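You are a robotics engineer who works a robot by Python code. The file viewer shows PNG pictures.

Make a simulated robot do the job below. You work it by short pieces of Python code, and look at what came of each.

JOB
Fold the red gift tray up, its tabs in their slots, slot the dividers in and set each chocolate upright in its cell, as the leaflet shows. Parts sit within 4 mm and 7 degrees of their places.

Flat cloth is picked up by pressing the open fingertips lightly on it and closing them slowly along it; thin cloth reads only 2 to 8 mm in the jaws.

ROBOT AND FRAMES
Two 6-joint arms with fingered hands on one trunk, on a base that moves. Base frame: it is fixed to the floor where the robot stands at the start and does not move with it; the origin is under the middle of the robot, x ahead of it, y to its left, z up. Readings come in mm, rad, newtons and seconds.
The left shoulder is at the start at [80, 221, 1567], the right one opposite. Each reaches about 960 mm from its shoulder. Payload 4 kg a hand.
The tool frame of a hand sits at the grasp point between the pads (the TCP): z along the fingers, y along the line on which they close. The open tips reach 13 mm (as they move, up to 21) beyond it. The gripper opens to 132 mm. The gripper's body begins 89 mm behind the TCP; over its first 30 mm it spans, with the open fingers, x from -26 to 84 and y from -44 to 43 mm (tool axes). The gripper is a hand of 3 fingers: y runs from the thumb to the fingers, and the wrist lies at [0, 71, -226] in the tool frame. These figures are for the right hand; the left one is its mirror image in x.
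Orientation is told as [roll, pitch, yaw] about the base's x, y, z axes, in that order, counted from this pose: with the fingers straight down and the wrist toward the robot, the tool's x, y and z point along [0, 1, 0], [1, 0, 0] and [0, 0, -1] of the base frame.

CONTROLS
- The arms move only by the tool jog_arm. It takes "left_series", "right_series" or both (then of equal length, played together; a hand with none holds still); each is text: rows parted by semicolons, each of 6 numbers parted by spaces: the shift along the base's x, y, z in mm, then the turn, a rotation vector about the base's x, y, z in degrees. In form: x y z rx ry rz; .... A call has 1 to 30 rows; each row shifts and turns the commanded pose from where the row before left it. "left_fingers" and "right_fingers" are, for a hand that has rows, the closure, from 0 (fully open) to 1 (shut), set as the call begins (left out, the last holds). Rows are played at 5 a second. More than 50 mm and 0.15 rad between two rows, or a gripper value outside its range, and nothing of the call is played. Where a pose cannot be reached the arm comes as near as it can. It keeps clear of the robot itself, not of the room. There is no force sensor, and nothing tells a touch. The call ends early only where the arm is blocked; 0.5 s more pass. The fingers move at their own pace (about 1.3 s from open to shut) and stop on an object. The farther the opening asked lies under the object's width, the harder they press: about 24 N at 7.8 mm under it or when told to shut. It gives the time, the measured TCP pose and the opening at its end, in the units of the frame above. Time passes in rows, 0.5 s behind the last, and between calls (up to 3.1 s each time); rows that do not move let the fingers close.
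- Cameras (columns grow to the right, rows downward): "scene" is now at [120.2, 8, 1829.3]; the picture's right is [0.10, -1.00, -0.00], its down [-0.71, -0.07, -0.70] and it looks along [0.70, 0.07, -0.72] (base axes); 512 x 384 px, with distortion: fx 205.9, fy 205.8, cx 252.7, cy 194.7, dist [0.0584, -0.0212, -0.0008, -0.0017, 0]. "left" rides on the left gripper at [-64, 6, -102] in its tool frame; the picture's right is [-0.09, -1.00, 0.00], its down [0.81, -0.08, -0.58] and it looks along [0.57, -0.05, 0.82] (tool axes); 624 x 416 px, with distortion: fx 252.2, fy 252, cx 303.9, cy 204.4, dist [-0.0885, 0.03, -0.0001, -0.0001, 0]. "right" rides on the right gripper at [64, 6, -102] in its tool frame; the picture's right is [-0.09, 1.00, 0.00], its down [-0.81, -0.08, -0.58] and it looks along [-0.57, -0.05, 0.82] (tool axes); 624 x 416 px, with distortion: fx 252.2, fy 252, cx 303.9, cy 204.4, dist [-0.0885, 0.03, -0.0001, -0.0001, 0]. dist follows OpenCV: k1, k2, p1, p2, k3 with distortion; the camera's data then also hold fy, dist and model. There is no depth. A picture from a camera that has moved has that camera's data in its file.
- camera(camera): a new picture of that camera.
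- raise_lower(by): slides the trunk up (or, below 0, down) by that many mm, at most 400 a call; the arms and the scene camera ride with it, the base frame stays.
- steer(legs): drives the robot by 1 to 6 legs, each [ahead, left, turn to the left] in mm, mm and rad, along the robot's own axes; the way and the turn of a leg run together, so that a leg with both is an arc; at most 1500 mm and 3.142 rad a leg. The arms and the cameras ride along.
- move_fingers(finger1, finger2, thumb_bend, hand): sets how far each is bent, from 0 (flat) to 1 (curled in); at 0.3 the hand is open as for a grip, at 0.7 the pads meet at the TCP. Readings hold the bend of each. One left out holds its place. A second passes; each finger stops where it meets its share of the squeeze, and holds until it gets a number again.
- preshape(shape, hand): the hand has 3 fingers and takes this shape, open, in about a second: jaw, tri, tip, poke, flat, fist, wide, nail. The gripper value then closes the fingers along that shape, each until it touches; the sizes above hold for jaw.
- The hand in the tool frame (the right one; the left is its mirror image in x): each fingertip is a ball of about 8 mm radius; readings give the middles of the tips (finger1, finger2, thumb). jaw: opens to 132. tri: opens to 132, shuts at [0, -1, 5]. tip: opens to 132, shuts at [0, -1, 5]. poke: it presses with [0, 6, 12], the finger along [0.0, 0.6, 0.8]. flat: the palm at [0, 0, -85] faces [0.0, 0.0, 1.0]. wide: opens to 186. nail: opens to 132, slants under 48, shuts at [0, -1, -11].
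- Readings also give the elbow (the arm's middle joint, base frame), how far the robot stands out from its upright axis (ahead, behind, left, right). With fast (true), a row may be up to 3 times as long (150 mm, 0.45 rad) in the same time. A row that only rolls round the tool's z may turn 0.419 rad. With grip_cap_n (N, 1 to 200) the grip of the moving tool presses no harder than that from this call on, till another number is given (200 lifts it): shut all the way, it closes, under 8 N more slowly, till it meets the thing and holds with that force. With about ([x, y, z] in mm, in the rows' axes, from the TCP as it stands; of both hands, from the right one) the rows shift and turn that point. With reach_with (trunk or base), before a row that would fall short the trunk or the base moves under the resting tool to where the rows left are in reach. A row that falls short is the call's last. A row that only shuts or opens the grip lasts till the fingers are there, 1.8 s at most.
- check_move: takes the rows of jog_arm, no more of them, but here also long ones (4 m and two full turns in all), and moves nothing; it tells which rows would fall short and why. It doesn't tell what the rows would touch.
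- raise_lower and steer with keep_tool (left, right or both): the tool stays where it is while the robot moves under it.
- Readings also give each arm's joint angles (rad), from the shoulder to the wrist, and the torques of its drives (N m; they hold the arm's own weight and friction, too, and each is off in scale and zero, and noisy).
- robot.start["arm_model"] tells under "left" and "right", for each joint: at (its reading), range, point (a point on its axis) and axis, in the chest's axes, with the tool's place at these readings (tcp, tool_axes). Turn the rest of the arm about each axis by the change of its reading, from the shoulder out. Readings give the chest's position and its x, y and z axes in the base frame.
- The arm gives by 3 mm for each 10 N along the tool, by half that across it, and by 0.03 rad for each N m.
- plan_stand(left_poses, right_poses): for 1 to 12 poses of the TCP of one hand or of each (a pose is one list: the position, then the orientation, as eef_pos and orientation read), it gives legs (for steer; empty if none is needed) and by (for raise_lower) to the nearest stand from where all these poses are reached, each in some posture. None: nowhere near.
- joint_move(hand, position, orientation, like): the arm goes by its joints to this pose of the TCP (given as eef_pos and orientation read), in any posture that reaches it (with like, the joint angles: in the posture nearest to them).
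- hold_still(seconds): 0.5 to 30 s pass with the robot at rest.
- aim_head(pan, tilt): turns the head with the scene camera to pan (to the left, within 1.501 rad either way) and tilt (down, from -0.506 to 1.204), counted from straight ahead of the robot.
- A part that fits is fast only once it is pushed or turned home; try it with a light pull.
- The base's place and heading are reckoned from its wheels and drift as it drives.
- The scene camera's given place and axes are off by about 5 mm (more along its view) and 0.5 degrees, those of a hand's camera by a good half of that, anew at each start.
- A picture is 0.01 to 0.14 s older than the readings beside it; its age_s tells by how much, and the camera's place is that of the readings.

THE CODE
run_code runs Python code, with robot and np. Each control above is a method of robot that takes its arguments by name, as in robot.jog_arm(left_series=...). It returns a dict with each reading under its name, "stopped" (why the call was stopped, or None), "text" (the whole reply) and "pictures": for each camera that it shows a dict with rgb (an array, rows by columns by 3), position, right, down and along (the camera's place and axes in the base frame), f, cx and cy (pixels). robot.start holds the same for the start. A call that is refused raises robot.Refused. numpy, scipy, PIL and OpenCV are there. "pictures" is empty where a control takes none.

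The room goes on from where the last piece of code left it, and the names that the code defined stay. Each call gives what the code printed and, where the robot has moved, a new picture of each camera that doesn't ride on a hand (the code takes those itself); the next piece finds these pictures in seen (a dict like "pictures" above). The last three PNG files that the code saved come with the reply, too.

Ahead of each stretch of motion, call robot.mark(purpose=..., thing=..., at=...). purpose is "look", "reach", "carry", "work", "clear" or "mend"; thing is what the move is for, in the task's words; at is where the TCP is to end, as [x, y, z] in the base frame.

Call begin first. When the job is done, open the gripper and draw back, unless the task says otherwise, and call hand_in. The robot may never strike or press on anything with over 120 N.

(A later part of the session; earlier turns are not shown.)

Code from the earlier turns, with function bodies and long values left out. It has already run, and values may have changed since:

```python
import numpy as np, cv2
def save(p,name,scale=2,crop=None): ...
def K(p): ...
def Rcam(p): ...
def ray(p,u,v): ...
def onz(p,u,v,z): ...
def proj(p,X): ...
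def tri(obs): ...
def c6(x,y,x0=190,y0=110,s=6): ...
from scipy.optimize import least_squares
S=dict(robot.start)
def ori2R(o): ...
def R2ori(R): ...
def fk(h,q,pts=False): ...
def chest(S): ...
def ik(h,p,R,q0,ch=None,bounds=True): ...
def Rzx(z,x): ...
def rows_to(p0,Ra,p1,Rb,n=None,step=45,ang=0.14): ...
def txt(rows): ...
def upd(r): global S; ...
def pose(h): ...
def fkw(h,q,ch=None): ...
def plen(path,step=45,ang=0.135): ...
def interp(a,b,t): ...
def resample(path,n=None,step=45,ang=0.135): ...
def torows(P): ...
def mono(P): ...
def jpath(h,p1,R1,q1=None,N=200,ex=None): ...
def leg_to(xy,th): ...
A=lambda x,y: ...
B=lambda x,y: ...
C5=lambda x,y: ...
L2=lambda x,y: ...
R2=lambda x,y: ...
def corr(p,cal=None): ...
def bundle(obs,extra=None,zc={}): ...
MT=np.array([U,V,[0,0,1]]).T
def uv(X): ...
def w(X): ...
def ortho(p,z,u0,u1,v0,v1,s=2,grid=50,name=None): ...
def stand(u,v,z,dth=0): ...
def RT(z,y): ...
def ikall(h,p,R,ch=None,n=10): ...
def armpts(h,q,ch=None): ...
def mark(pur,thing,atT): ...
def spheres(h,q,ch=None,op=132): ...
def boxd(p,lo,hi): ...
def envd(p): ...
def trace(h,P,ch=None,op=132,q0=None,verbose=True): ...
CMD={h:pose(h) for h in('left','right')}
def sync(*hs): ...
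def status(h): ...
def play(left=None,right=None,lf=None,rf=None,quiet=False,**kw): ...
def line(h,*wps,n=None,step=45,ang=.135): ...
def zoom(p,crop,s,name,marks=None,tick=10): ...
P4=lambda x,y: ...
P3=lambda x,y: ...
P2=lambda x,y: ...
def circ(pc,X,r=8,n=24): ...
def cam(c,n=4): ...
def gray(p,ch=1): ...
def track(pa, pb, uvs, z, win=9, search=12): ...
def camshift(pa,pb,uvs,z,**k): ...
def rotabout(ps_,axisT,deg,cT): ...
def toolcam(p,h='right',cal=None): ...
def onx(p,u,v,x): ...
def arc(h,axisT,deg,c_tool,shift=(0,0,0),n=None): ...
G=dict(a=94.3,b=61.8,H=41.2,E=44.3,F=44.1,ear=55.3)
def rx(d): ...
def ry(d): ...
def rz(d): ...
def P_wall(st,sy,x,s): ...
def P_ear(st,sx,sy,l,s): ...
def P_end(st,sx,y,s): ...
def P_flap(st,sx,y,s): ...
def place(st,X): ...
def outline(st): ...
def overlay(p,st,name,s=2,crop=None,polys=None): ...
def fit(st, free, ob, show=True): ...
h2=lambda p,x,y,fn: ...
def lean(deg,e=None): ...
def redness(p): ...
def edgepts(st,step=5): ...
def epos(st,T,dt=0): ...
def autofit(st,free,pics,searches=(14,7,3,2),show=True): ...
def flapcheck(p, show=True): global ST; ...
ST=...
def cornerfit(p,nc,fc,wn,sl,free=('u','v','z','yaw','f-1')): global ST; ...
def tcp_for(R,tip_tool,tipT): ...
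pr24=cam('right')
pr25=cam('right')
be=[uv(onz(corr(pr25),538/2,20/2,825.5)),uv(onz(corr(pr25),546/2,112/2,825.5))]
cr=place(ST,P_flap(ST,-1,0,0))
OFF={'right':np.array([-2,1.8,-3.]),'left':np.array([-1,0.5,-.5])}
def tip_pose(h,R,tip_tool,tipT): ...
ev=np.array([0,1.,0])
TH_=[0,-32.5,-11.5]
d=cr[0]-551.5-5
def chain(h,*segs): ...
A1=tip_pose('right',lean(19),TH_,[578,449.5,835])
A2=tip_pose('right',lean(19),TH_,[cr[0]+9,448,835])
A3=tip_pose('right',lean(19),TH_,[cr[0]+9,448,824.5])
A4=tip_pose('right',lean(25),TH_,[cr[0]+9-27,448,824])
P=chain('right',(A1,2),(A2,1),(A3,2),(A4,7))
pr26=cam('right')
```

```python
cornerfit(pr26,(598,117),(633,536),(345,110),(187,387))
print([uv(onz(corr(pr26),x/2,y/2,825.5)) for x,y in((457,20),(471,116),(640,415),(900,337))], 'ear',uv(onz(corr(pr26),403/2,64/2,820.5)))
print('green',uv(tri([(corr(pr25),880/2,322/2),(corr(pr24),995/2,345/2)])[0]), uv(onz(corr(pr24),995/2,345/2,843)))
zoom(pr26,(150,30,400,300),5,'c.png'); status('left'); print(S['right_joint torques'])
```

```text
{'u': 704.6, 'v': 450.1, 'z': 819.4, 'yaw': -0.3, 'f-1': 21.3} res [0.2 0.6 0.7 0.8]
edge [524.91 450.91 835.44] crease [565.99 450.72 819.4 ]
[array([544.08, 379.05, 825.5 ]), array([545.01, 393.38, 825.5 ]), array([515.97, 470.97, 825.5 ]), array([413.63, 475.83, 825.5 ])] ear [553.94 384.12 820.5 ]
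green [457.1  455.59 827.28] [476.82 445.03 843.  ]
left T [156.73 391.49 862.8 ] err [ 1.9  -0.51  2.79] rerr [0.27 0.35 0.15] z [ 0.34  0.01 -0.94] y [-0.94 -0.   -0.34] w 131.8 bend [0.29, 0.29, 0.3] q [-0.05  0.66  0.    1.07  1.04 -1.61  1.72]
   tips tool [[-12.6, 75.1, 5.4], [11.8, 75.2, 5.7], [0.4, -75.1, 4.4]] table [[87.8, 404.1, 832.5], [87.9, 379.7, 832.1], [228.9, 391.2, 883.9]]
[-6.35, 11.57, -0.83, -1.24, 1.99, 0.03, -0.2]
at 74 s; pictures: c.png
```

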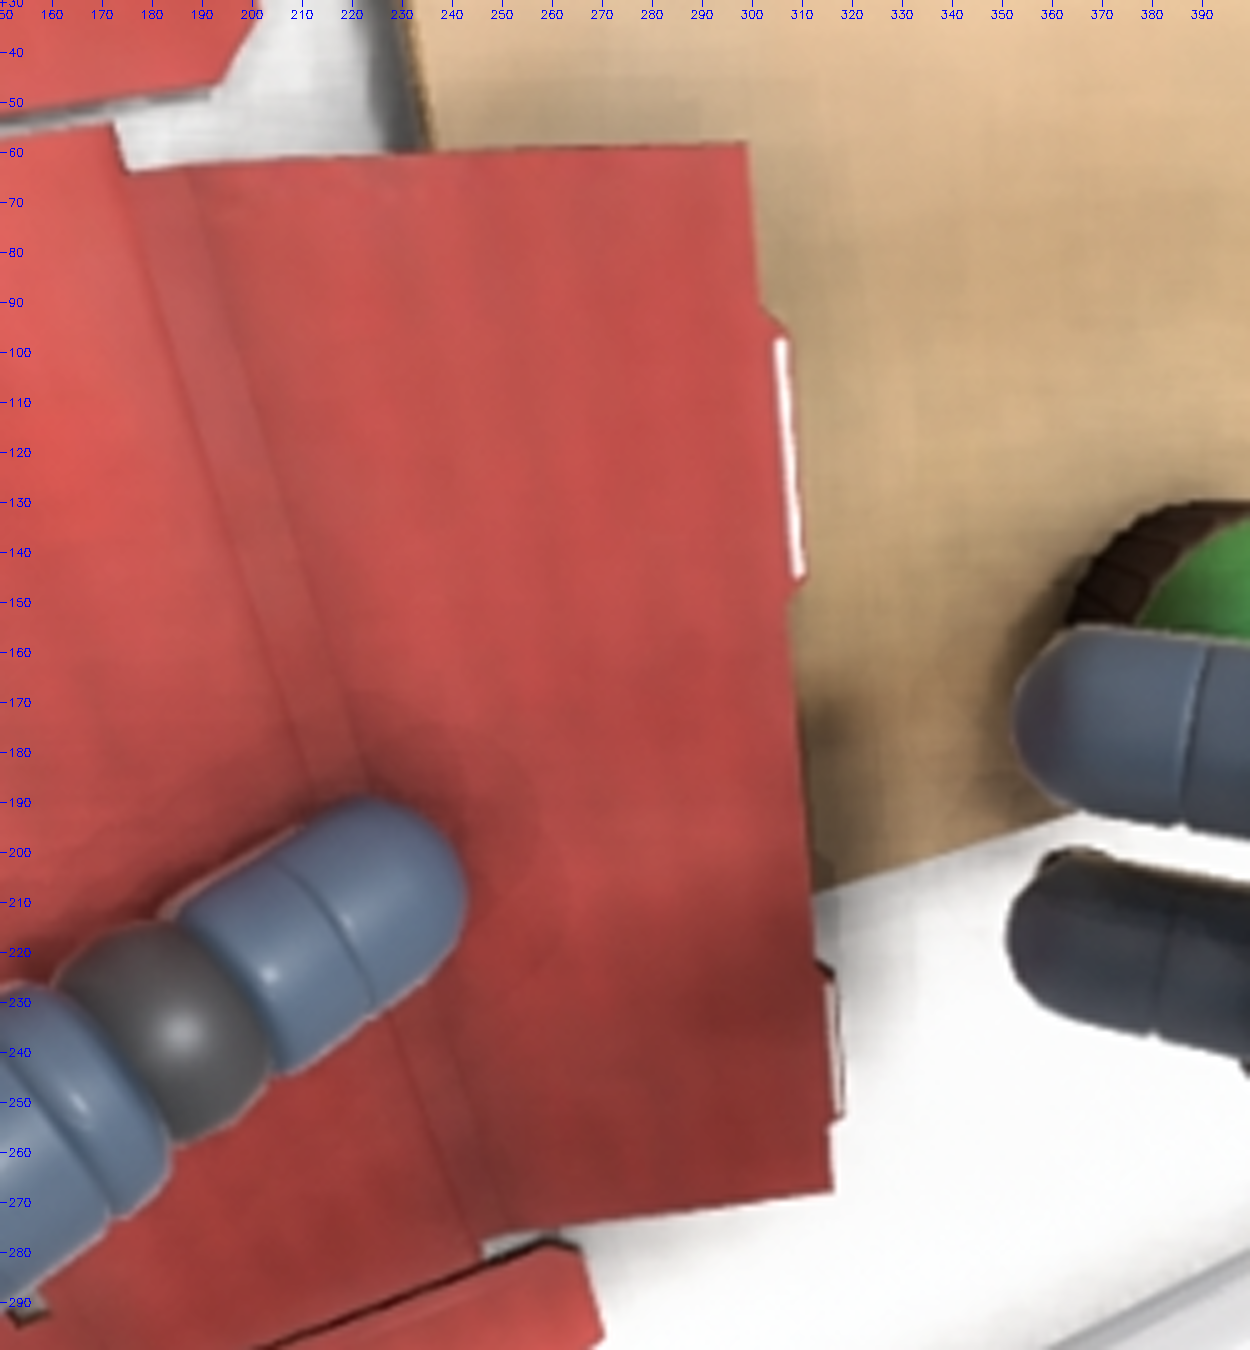

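```python
def lean2(th,yaw): return lean(th,np.array([np.cos(np.radians(yaw)),np.sin(np.radians(yaw)),0]))
def tippath(h,tool,keys):
    # keys: (R, tip position, rows); the tool point moves straight while the hand turns about it
    p,R=CMD[h]; tool=np.array(tool,float); a=(uv(p+R@tool)+OFF[h],R); P=[CMD[h]]
    for R1,t1,n in keys:
        b=(np.array(t1,float),R1)
        for t in np.linspace(0,1,n+1)[1:]:
            x,Rx=interp(a,b,t); P.append((w(x-OFF[h])-Rx@tool,Rx))
        a=b
    return P
P=tippath('right',TH_,[(lean2(24,0),[553,448,824.5],3),(lean2(20,22),[556,448,825],4)]); trace('right',P,op=47)
mark('work','red gift tray',uv(P[-1][0]))
r=play(right=P)
pr27=cam('right'); save(pr27,'a.png',2)
```

```text
right ikerr 0.0 maxdq 0.09 q6 -1.44 -1.38 q7 -2.08 -1.72 {'leaflet': (16, 'fore', 0), 'table': (-8, 'finger', 0), 'cab': (517, 'upper', 7), 'wall': (90, 'fore', 3), 'div': (52, 'finger', 7)}
right T [528.34 437.24 831.2 ] err [2.3  3.96 2.89] rerr [ 0.54 -0.9  -0.18] z [-0.3  -0.12 -0.95] y [-0.88 -0.35  0.32] w 47.3 bend [0.59, 0.59, 0.48] q [ 0.17  0.87  0.    0.74 -0.32 -1.42 -2.09]
   tips tool [[12.0, 31.2, -10.2], [-10.9, 31.8, -11.4], [0.4, -33.1, -11.9]] table [[508.5, 416.3, 851.0], [499.8, 437.5, 852.3], [561.1, 449.9, 831.7]]
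at 76 s; pictures: scene, a.png
```

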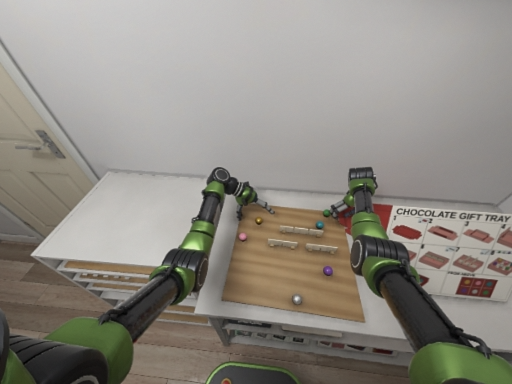

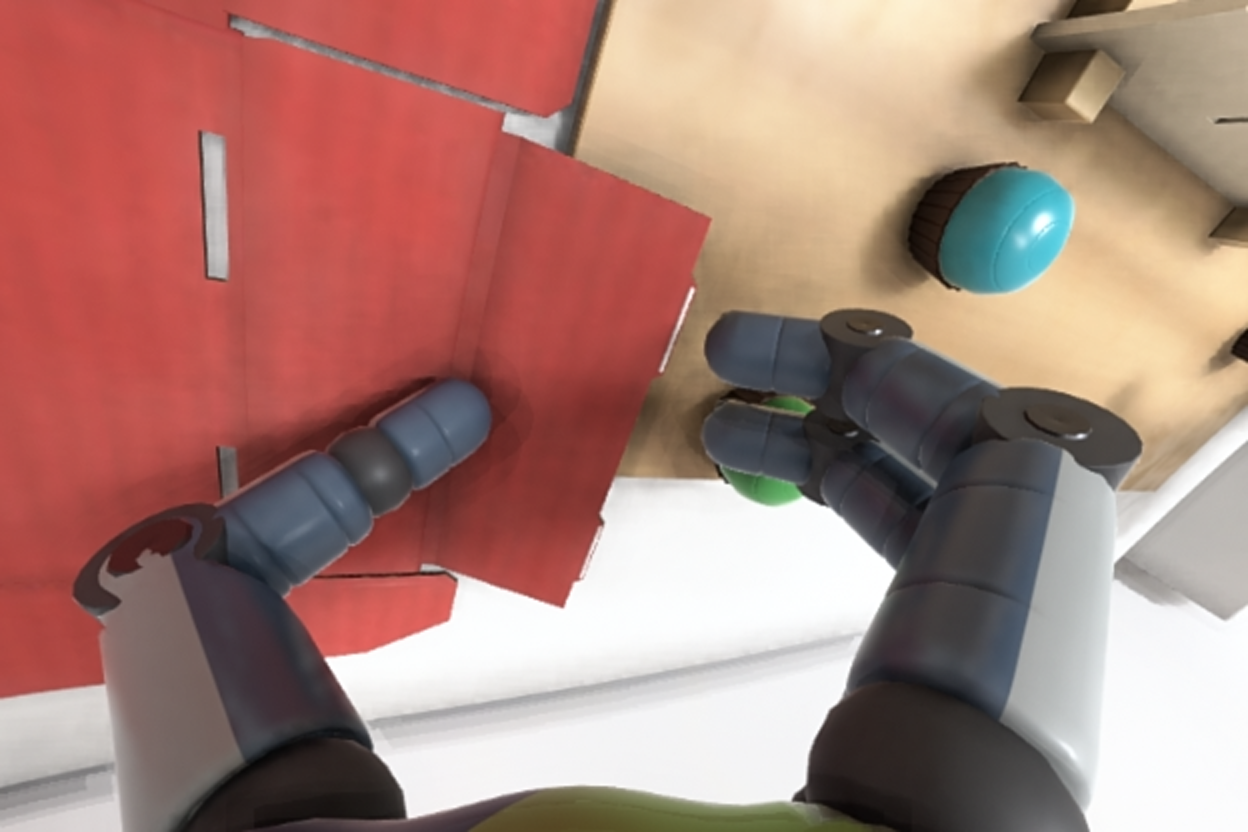

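```python
cornerfit(pr27,(711,219),(564,606),(505,113),(229,280))
def ballfit(obs_,r=None,x0=None):
    # obs_: (picture, list of outline points at 2x)
    rs=[ray(corr(p),x/2-.25,y/2-.25) for p,pts in obs_ for x,y in pts]
    def f(x): return [np.linalg.norm(np.cross(x[:3]-o,d))-(x[3] if r is None else r) for o,d in rs]
    s=least_squares(f,np.r_[w(x0),16]); return uv(s.x[:3]),s.x[3],np.round(s.fun,1)
print('teal',ballfit([(pr27,[(1020,168),(1060,183),(1074,215),(1055,268),(995,293),(960,286)]),(pr26,[(1063,0),(1035,45),(975,71),(940,65)])],x0=[436,378,842]))
print('green',ballfit([(pr27,[(722,466),(745,495),(775,505),(798,498),(780,396),(812,406)]),(pr26,[(815,266),(845,278),(866,306)]),(pr25,[(885,274),(920,288),(938,326)])],x0=[477,448,842]))
print('green r16',ballfit([(pr27,[(722,466),(745,495),(775,505),(798,498),(780,396),(812,406)]),(pr26,[(815,266),(845,278),(866,306)]),(pr25,[(885,274),(920,288),(938,326)])],r=15,x0=[477,448,842]))
```

```text
{'u': 696.4, 'v': 444.7, 'z': 817.9, 'yaw': -1.7, 'f-1': 30.2} res [0.6 0.2 1.1 0.6]
edge [519.8  450.08 840.12] crease [557.88 448.92 817.91]
teal (array([459.29, 380.63, 856.  ]), np.float64(12.580287089642919), array([ 0.3,  0.1, -0.4, -0.1, -0.5, -0.4, -0.5,  1.2,  0.5, -0.2]))
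green (array([487.06, 439.93, 851.94]), np.float64(12.896907788007686), array([ 0.2,  0. ,  0.1, -0.6,  0. ,  0.5, -0.3, -0.1,  0.4, -0.6,  0. ,  0.2]))
green r16 (array([472.54, 449.12, 838.47]), np.float64(16.0), array([-0.2, -0.2,  0.2, -0.3,  0.3,  1.1, -0.4, -0.6, -0.1, -0.7,  0. ,  0.3]))
at 76 s; pictures: none, as the robot has not moved
```

```python
GC=np.array([476.5,446.5,842.])
def segd(p,a,b): t=np.clip((p-a)@(b-a)/((b-a)@(b-a)),0,1); return np.linalg.norm(p-a-t*(b-a))
for tv in (450,435,425):
 for yaw in (10,22,32,42):
  out=[]
  for g in (47,43,39):
    R=MT.T@lean2(6,yaw); th=np.array([0,-(g/2+9),-11.5]); T=np.array([561,tv,831.5])-R@th
    tips=[T+R@[x,g/2+8,-11] for x in(12,-12)]; dips=[T+R@[x,g/2+27.5,-20.5] for x in(12,-12)]; pips=[T+R@[x,g/2+40,-52] for x in(12,-12)]
    cl=min(min(segd(GC,a,b)-8.5,np.linalg.norm(GC-b)-10.5,segd(GC,b,c)-10) for a,b,c in zip(tips,dips,pips))-15
    out.append((g,round(float(cl),1),[round(float(518.2+(t[1]-395)*.03-t[0]-8),1) for t in tips],round(float(tips[0][1]))))
  print(tv,yaw,out)
```

```text
450 10 [(47, -18.1, [10.8, 15.7], 427), (43, -16.6, [6.9, 11.8], 428), (39, -13.9, [3.0, 7.9], 429)]
450 22 [(47, -7.4, [4.4, 14.0], 415), (43, -7.7, [0.7, 10.4], 417), (39, -7.1, [-2.9, 6.7], 418)]
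450 32 [(47, 6.3, [-2.8, 10.5], 406), (43, 5.4, [-6.1, 7.2], 408), (39, 5.0, [-9.4, 3.9], 410)]
450 42 [(47, 18.5, [-11.4, 5.2], 398), (43, 18.5, [-14.3, 2.3], 401), (39, 17.9, [-17.1, -0.5], 404)]
435 10 [(47, -9.7, [10.4, 15.2], 412), (43, -9.6, [6.5, 11.3], 413), (39, -8.6, [2.6, 7.4], 414)]
435 22 [(47, 6.7, [3.9, 13.6], 400), (43, 5.8, [0.3, 9.9], 402), (39, 5.5, [-3.4, 6.3], 403)]
435 32 [(47, 19.1, [-3.3, 10.1], 391), (43, 19.0, [-6.6, 6.8], 393), (39, 18.3, [-9.9, 3.5], 395)]
435 42 [(47, 30.5, [-11.8, 4.8], 383), (43, 30.0, [-14.7, 1.9], 386), (39, 29.8, [-17.6, -1.0], 389)]
425 10 [(47, -0.5, [10.1, 14.9], 402), (43, -0.7, [6.2, 11.0], 403), (39, -0.3, [2.3, 7.1], 404)]
425 22 [(47, 16.1, [3.6, 13.3], 390), (43, 15.4, [-0.0, 9.6], 392), (39, 14.8, [-3.7, 6.0], 393)]
425 32 [(47, 27.8, [-3.6, 9.8], 381), (43, 27.6, [-6.9, 6.5], 383), (39, 27.5, [-10.2, 3.2], 385)]
425 42 [(47, 39.1, [-12.1, 4.5], 373), (43, 38.2, [-15.0, 1.6], 376), (39, 37.7, [-17.9, -1.3], 379)]
at 76 s; pictures: none, as the robot has not moved
```

```python
P=tippath('right',TH_,[(lean2(20,22),[562,448,833],2),(lean2(18,22),[564,445,843],2),(lean2(14,22),[565,435,843],2)]); trace('right',P,op=47)
r=play(right=P)
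pr28=cam('right'); save(pr28,'a.png',2)
```

```text
right ikerr 0.0 maxdq 0.07 q6 -1.48 -1.39 q7 -2.11 -2.09 {'leaflet': (24, 'fore', 2), 'table': (-8, 'finger', 0), 'cab': (498, 'upper', 6), 'wall': (95, 'hand', 2), 'div': (49, 'finger', 6)}
right T [533.59 420.95 839.  ] err [-1.6  0.6 -3.7] rerr [-0.09  0.07  0.06] z [-0.23 -0.09 -0.97] y [-0.9  -0.36  0.24] w 47.4 bend [0.59, 0.59, 0.48] q [ 0.15  0.75  0.    0.98 -0.39 -1.49 -2.11]
   tips tool [[12.0, 31.2, -10.2], [-10.9, 31.8, -11.4], [0.4, -33.1, -11.9]] table [[512.3, 399.4, 856.5], [503.5, 420.5, 857.8], [566.2, 433.7, 842.5]]
at 78 s; pictures: scene, a.png
```

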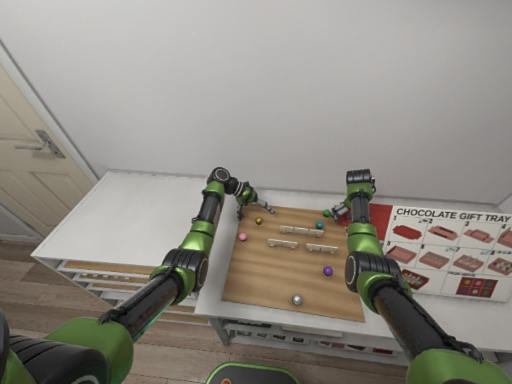

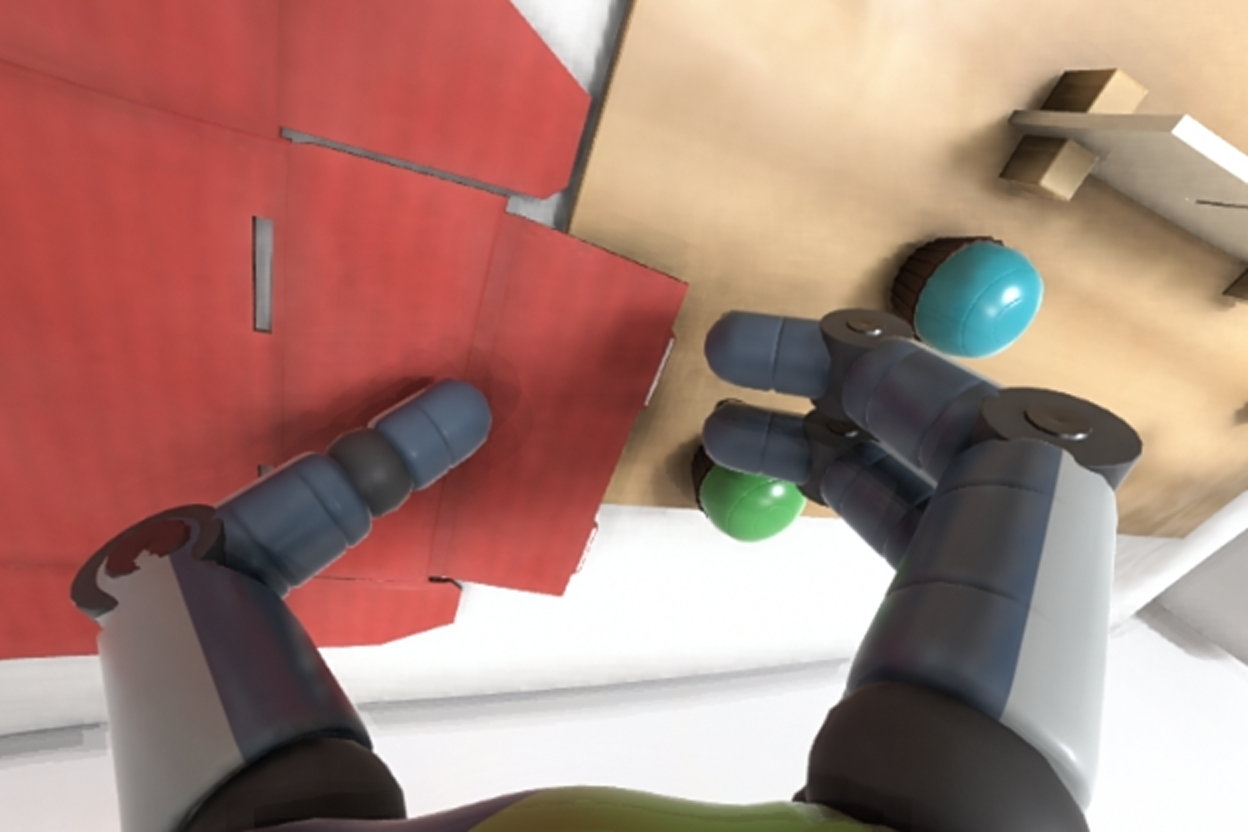

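```python
ob=[h2(pr28,688,284,lambda s:P_flap(s,-1,-55.2,G['F'])),h2(pr28,561,596,lambda s:P_flap(s,-1,55.2,G['F'])),h2(pr28,510,197,lambda s:P_end(s,-1,-60.9,G['E'])),h2(pr28,272,332,lambda s:[-93.2,-19.2,0]),h2(pr28,273,219,lambda s:[-93.2,-45.1,0]),h2(pr28,428,582,lambda s:P_end(s,-1,60.9,G['E'])),h2(pr28,454,622,lambda s:P_ear(s,-1,1,56.3,23)),h2(pr28,591,99,lambda s:P_ear(s,-1,-1,56.3,23))]
s1=fit(ST,['u','v','z','yaw','f-1','n-1'],ob); print(place(s1,P_flap(s1,-1,0,G['F'])),place(s1,P_flap(s1,-1,0,0)))
print(uv(onz(corr(pr28),751/2,494/2,842)),uv(onz(corr(pr28),978/2,298/2,842)))
P=tippath('right',TH_,[(lean2(14,22),[564,435,836],1),(lean2(12,22),[561,435,825.5],3)])
r=play(right=P)
pr29=cam('right'); save(pr29,'a.png',2)
```

```text
{'u': 697.1, 'v': 443.9, 'z': 823.2, 'yaw': -2.1, 'f-1': 11.5, 'n-1': 1.4} res [1.3 1.1 1.4 0.7 0.5 1.2 1.4 1. ]
[515.67 450.53 834.19] [558.62 448.97 824.33]
[472.77 450.91 842.  ] [432.41 378.37 842.  ]
right T [533.64 421.89 826.3 ] err [2.33 1.49 2.29] rerr [ 0.24 -0.74 -0.17] z [-0.18 -0.07 -0.98] y [-0.91 -0.36  0.19] w 47.0 bend [0.59, 0.59, 0.48] q [ 0.13  0.74  0.    0.96 -0.44 -1.45 -2.08]
   tips tool [[12.0, 31.2, -10.2], [-10.9, 31.8, -11.4], [0.3, -32.2, -12.2]] table [[511.5, 400.1, 842.4], [502.7, 421.2, 843.7], [565.3, 434.2, 832.0]]
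at 80 s; pictures: scene, a.png
```

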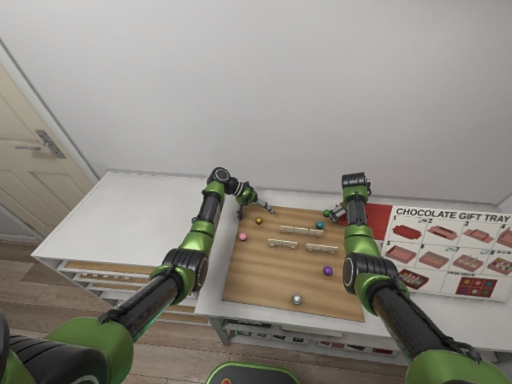

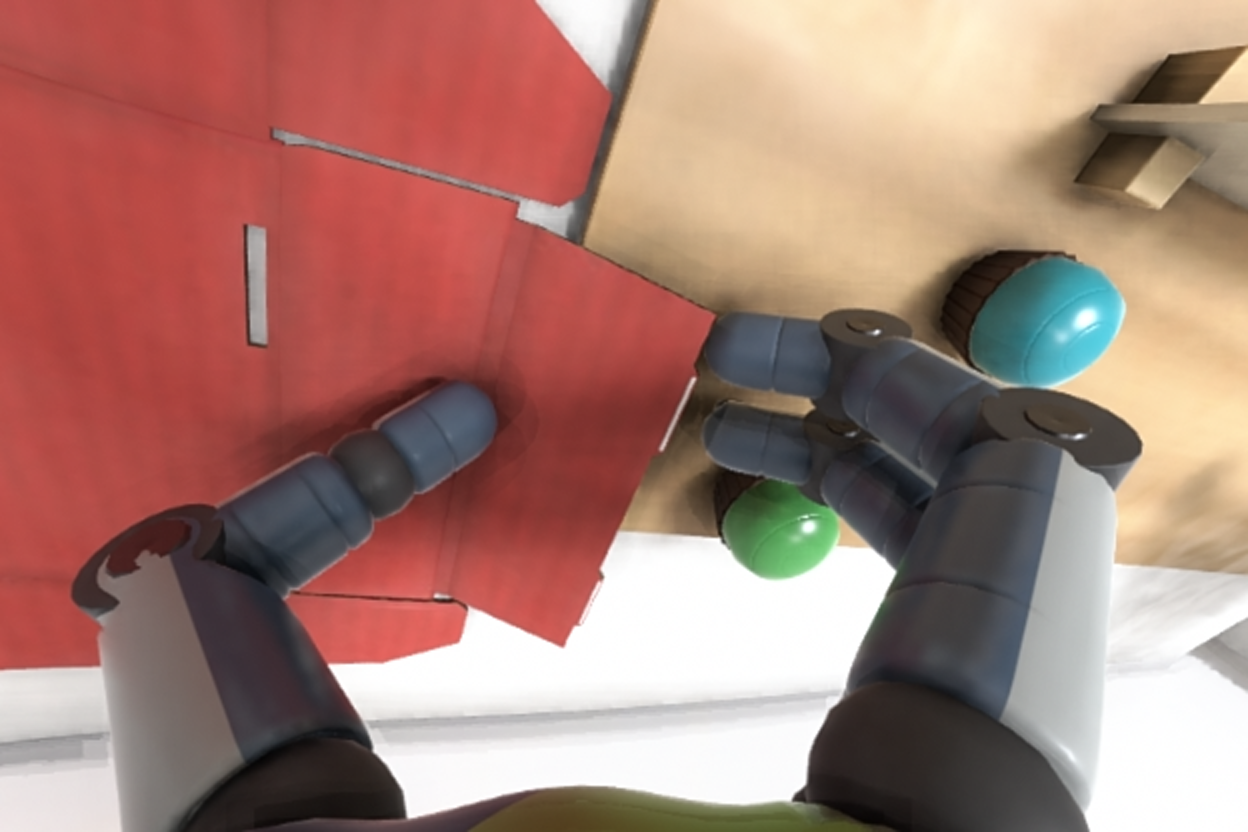

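```python
cornerfit(pr29,(716,315),(564,646),(519,201),(268,346))
P=tippath('right',TH_,[(lean2(11,18.5),[560.5,435,825.5],1),(lean2(6,18.5),[560.5,435,825.5],3)])
r=play(right=P)
pr30=cam('right'); save(pr30,'a.png',2)
```

```text
{'u': 696.9, 'v': 444.5, 'z': 820.3, 'yaw': -1.7, 'f-1': 29.5} res [0.8 0.5 1.1 0.6]
edge [519.99 449.61 841.93] crease [558.38 448.49 820.25]
right T [528.85 422.9  822.5 ] err [-1.86  0.33  2.04] rerr [ 0.48 -0.91 -0.25] z [-0.08 -0.02 -1.  ] y [-0.95 -0.31  0.09] w 47.1 bend [0.59, 0.59, 0.48] q [ 0.09  0.71  0.    0.99 -0.56 -1.45 -1.97]
   tips tool [[12.0, 31.2, -10.2], [-10.9, 31.8, -11.4], [-0.2, -33.6, -12.1]] table [[503.9, 402.0, 835.3], [496.3, 423.6, 836.7], [561.6, 433.9, 831.6]]
at 81 s; pictures: scene, a.png
```

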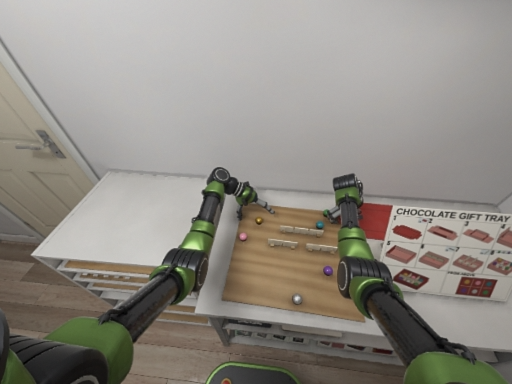

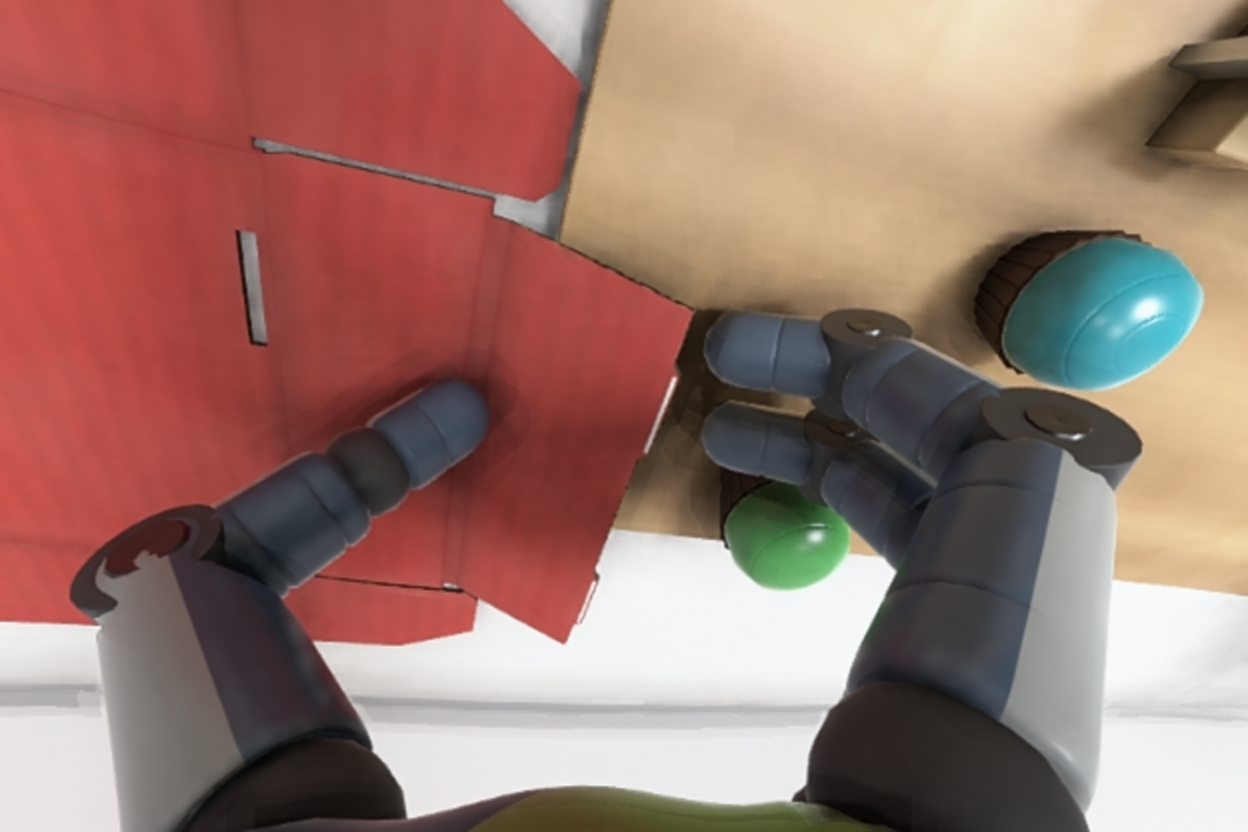

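```python
R1=lean2(9.5,11); A=tip_pose('right',R1,[0,-21,-11.5],[562,436,826.5])
P=line('right',A,n=4); trace('right',P,op=30)
r=play(right=P,rf=1-24/132,grip_cap_n=6)
pr31=cam('right'); save(pr31,'a.png',2)
```

```text
right ikerr 0.0 maxdq 0.04 q6 -1.45 -1.43 q7 -1.97 -1.87 {'leaflet': (32, 'cam', 1), 'table': (-8, 'finger', 0), 'cab': (478, 'upper', 0), 'wall': (110, 'hand', 4), 'div': (45, 'finger', 0)}
right T [541.02 431.46 820.6 ] err [-0.78  1.58 -1.02] rerr [ 0.21 -0.18 -0.04] z [-0.16 -0.03 -0.99] y [-0.97 -0.19  0.16] w 28.6 bend [0.67, 0.69, 0.48] q [ 0.13  0.78  0.    0.85 -0.51 -1.47 -1.87]
   tips tool [[11.2, 21.7, -10.4], [-11.8, 20.1, -11.5], [0.3, -19.5, -14.4]] table [[523.8, 416.7, 834.3], [521.1, 439.6, 835.2], [562.3, 435.2, 831.7]]
at 83 s; pictures: scene, a.png
```

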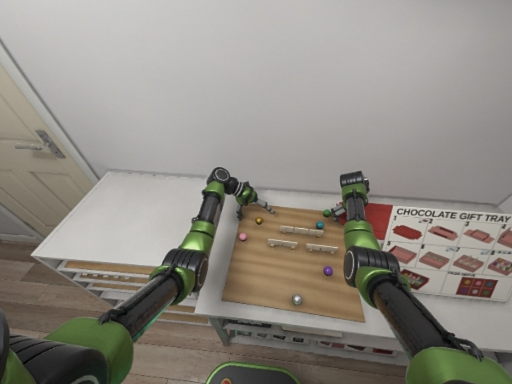

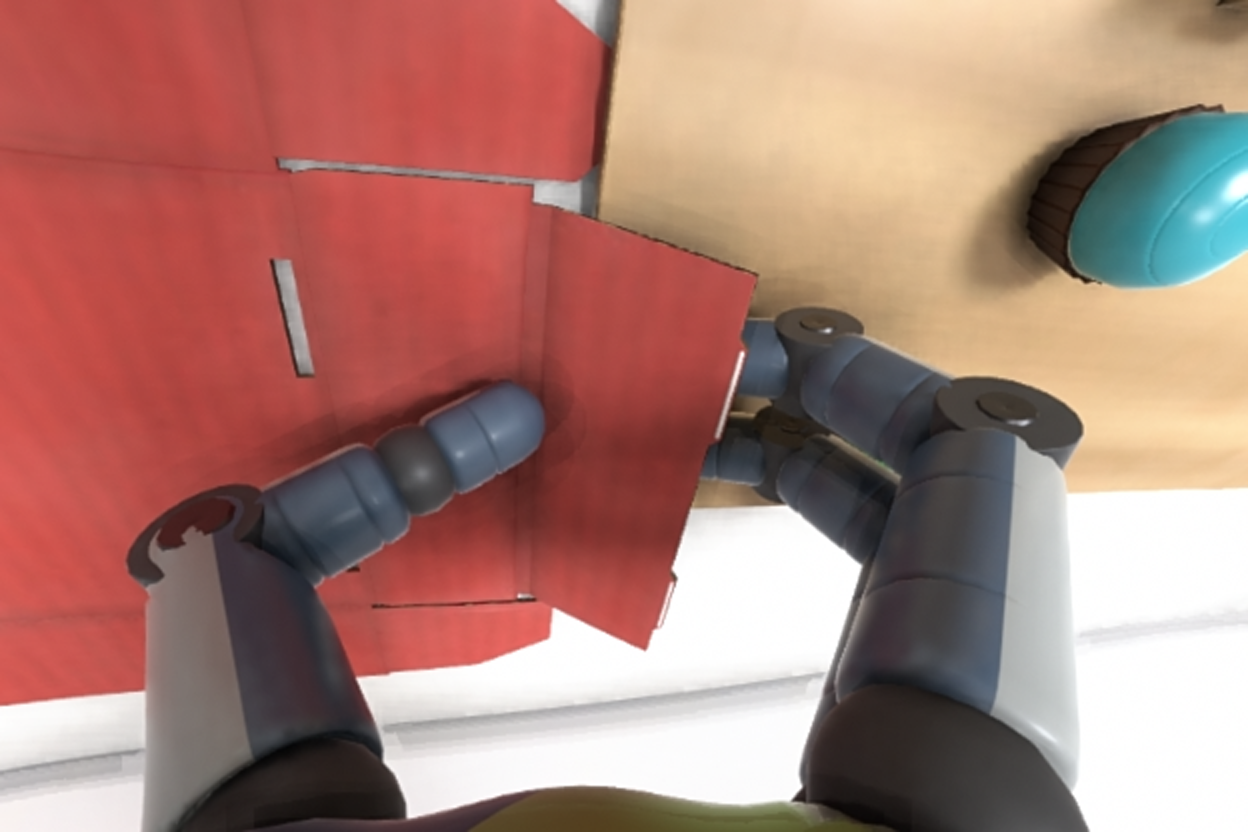

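```python
A=(np.array([557,434,825])-OFF['right'],lean2(2,-1.5)); M=(np.array([551,433,821.5])-OFF['right'],lean2(9,3))
P=chain('right',(M,3),(A,3)); trace('right',P,op=10)
mark('work','red gift tray',A[0])
r=play(right=P,rf=1,grip_cap_n=7.5)
pr32=cam('right'); save(pr32,'a.png',2)
```

```text
right ikerr 0.0 maxdq 0.04 q6 -1.54 -1.46 q7 -1.87 -1.64 {'leaflet': (32, 'cam', 3), 'table': (-8, 'finger', 0), 'cab': (493, 'upper', 6), 'wall': (102, 'fore', 6), 'div': (66, 'finger', 0)}
right T [557.99 433.65 825.8 ] err [-1.01  1.45 -2.2 ] rerr [0.   0.01 0.06] z [-0.03  0.   -1.  ] y [-1.    0.03  0.03] w 16.5 bend [0.71, 0.71, 0.51] q [ 0.11  0.82  0.    0.79 -0.66 -1.55 -1.65]
   tips tool [[11.6, 14.9, -11.5], [-12.1, 15.8, -11.5], [0.5, -15.2, -14.4]] table [[543.2, 422.4, 837.8], [542.9, 446.1, 837.8], [573.7, 432.8, 839.7]]
at 85 s; pictures: scene, a.png
```

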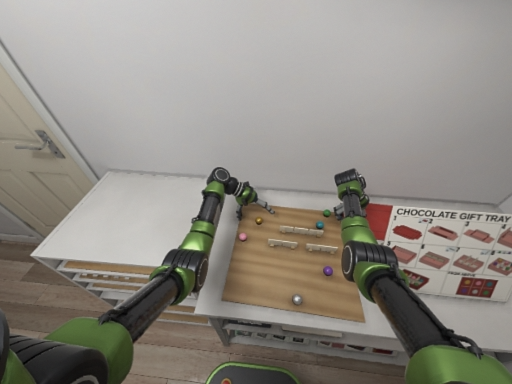

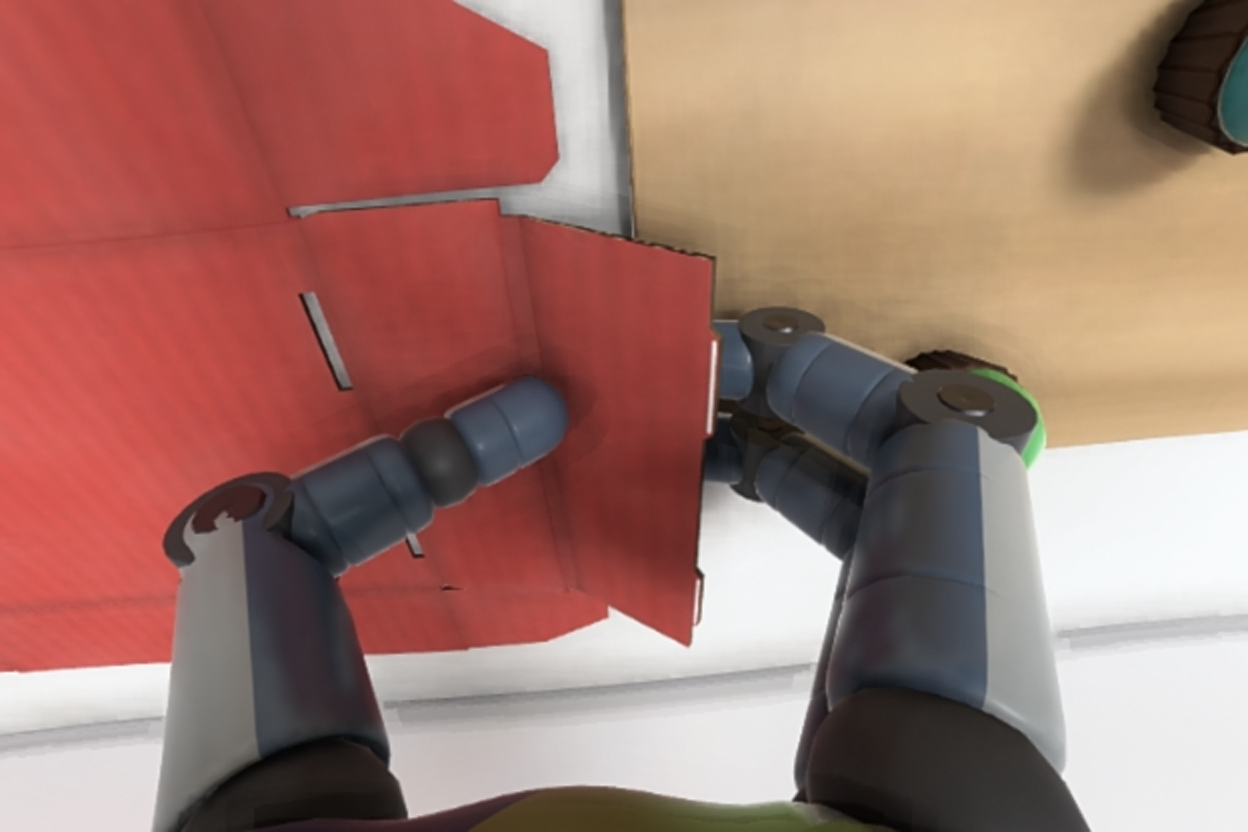

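```python
r=play(right=line('right',uv(CMD['right'][0])+[0,0,1],n=3),rf=1,grip_cap_n=24)
pr33=cam('right'); save(pr33,'a.png',2)
```

```text
right T [559.03 433.42 826.  ] err [ 0.03  1.22 -3.  ] rerr [0.   0.01 0.  ] z [-0.03  0.   -1.  ] y [-1.    0.03  0.03] w 4.6 bend [0.75, 0.75, 0.57] q [ 0.11  0.82  0.    0.79 -0.66 -1.55 -1.65]
   tips tool [[11.5, 8.2, -12.4], [-12.0, 7.2, -13.0], [0.2, -8.0, -13.8]] table [[551.0, 422.1, 838.7], [552.6, 445.6, 839.2], [567.5, 433.0, 839.5]]
at 86 s; pictures: scene, a.png
```

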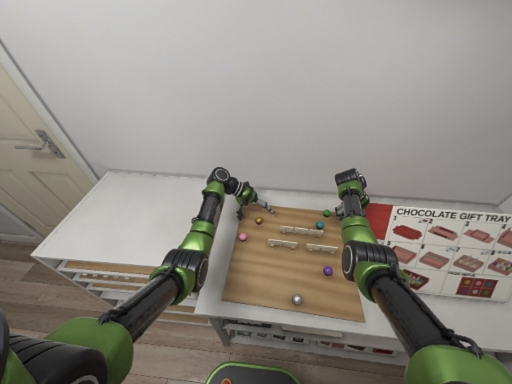

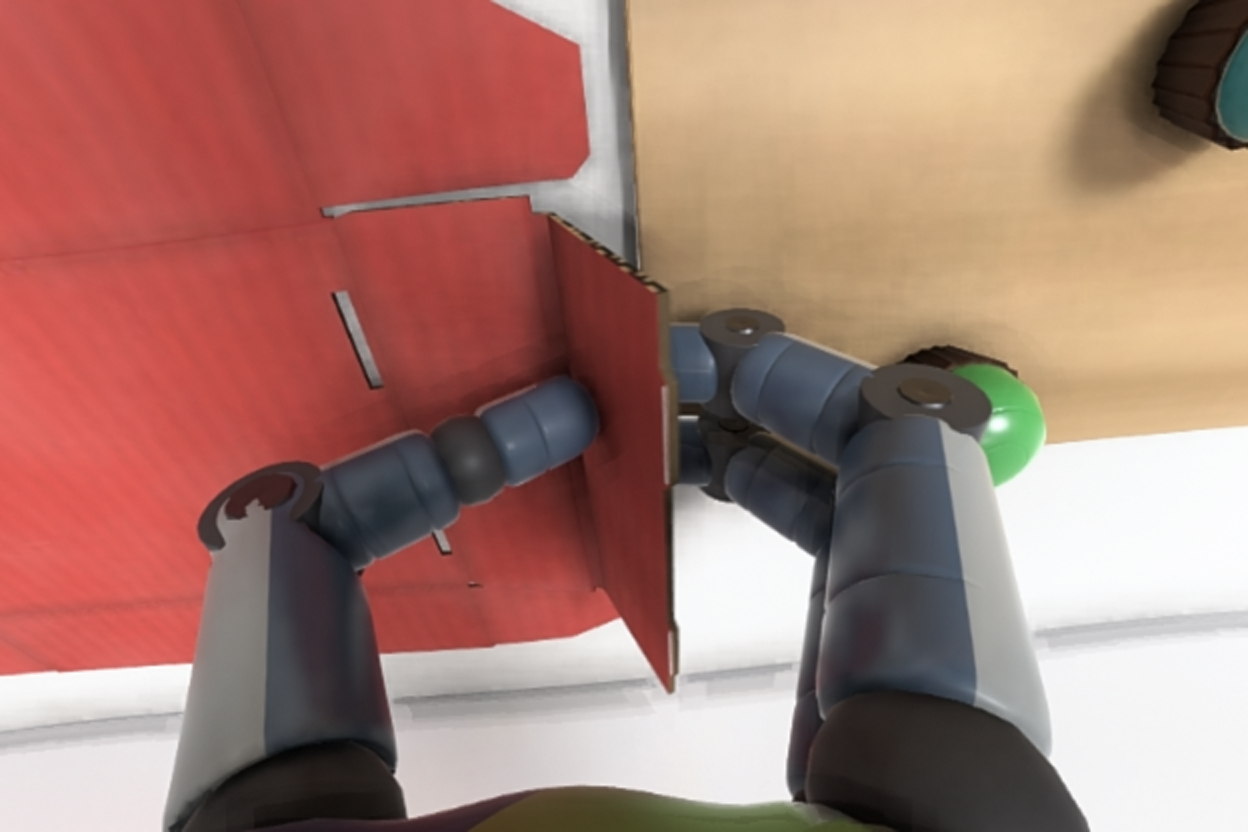

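```python
pr_=uv(CMD['right'][0])+[0,4,70]
mark('carry','red gift tray',pr_)
PL=chain('left',(uv(CMD['left'][0])+[-5,0,12],2),(uv(CMD['left'][0])+[-15,-20,90],4))
r=play(right=line('right',pr_,n=6),left=PL)
pr34=cam('right'); save(pr34,'a.png',2); ps34=cam('scene'); zoom(ps34,(270,160,450,280),8,'s.png')
```

```text
left T [138.42 374.38 948.4 ] err [-1.41  2.38 -1.61] rerr [ 0.05 -0.05  0.07] z [ 0.34  0.   -0.94] y [-0.94 -0.   -0.34] w 131.9 bend [0.3, 0.3, 0.3] q [-0.02  0.64  0.    1.35  1.08 -1.77  1.94]
   tips tool [[-11.8, 74.4, 5.4], [12.2, 74.2, 5.5], [0.4, -75.1, 4.4]] table [[70.4, 386.1, 917.8], [70.6, 362.1, 917.8], [210.5, 374.0, 970.0]]
right T [558.78 438.2  895.5 ] err [-0.22  2.   -3.5 ] rerr [-0.11  0.01  0.01] z [-0.04 -0.   -1.  ] y [-1.    0.03  0.03] w 1.6 bend [0.75, 0.75, 0.58] q [ 0.11  0.84  0.    0.95 -0.67 -1.7  -1.76]
   tips tool [[12.4, 6.4, -11.7], [-11.3, 7.3, -11.8], [-0.4, -8.1, -13.5]] table [[552.5, 426.0, 907.4], [552.2, 449.7, 907.5], [567.4, 438.4, 908.7]]
at 88 s; pictures: scene, a.png, s.png
```

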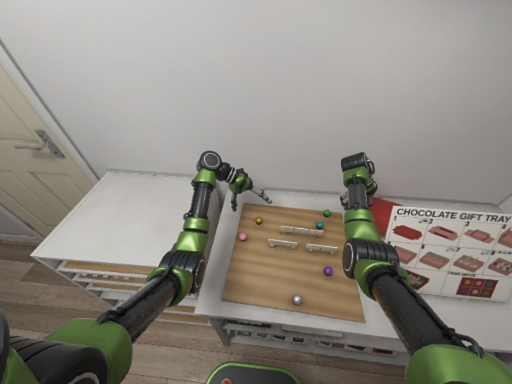

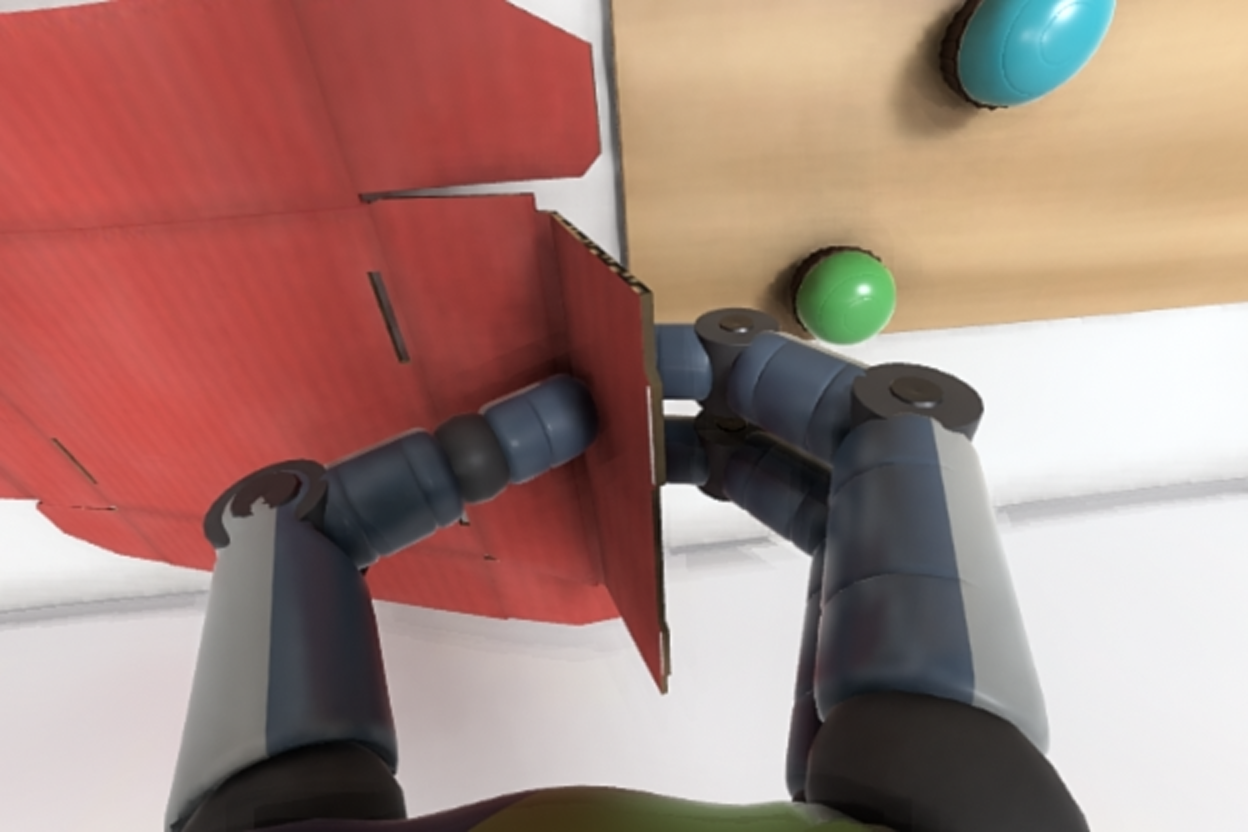

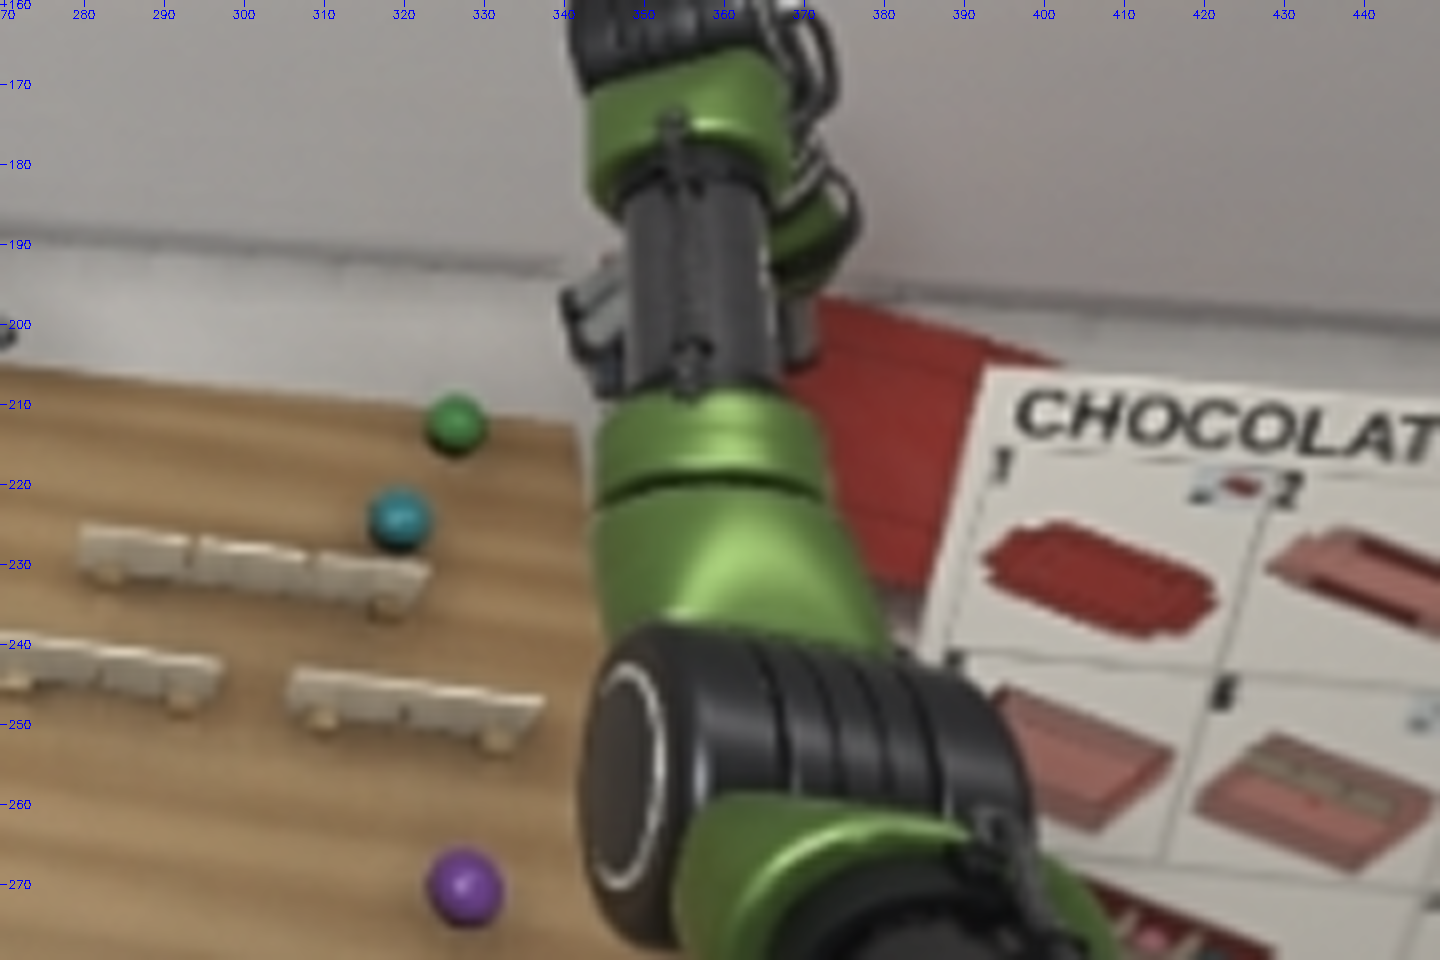

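```python
def trunk(by):
    z0=S['chest position'][2]; r=upd(robot.raise_lower(by=by))
    for h in CMD: CMD[h]=(CMD[h][0]+[0,0,by],CMD[h][1])
    print('chest',S['chest position'],[l for l in r['text'].split('\n') if l.split(':')[0] not in S]); status('right'); return r
mark('carry','red gift tray',uv(CMD['right'][0])+[0,0,250])
r=trunk(250)
pr35=cam('right'); save(pr35,'a.png',2); ps35=cam('scene'); zoom(ps35,(240,120,460,300),6,'s.png'); pl35=cam('left'); save(pl35,'l.png',2)
```

```text
chest [615.0, -355.3, 1559.8] []
right T [ 558.32  437.38 1143.4 ] err [-0.68  1.18 -5.6 ] rerr [0.06 0.06 0.  ] z [-0.04  0.   -1.  ] y [-1.    0.03  0.04] w 1.1 bend [0.76, 0.76, 0.58] q [ 0.11  0.84  0.    0.96 -0.67 -1.7  -1.76]
   tips tool [[12.6, 5.6, -11.9], [-11.9, 5.7, -11.8], [-0.4, -8.1, -13.5]] table [[552.8, 424.9, 1155.5], [553.4, 449.4, 1155.4], [566.9, 437.5, 1156.6]]
at 91 s; pictures: scene, a.png, s.png, l.png
```

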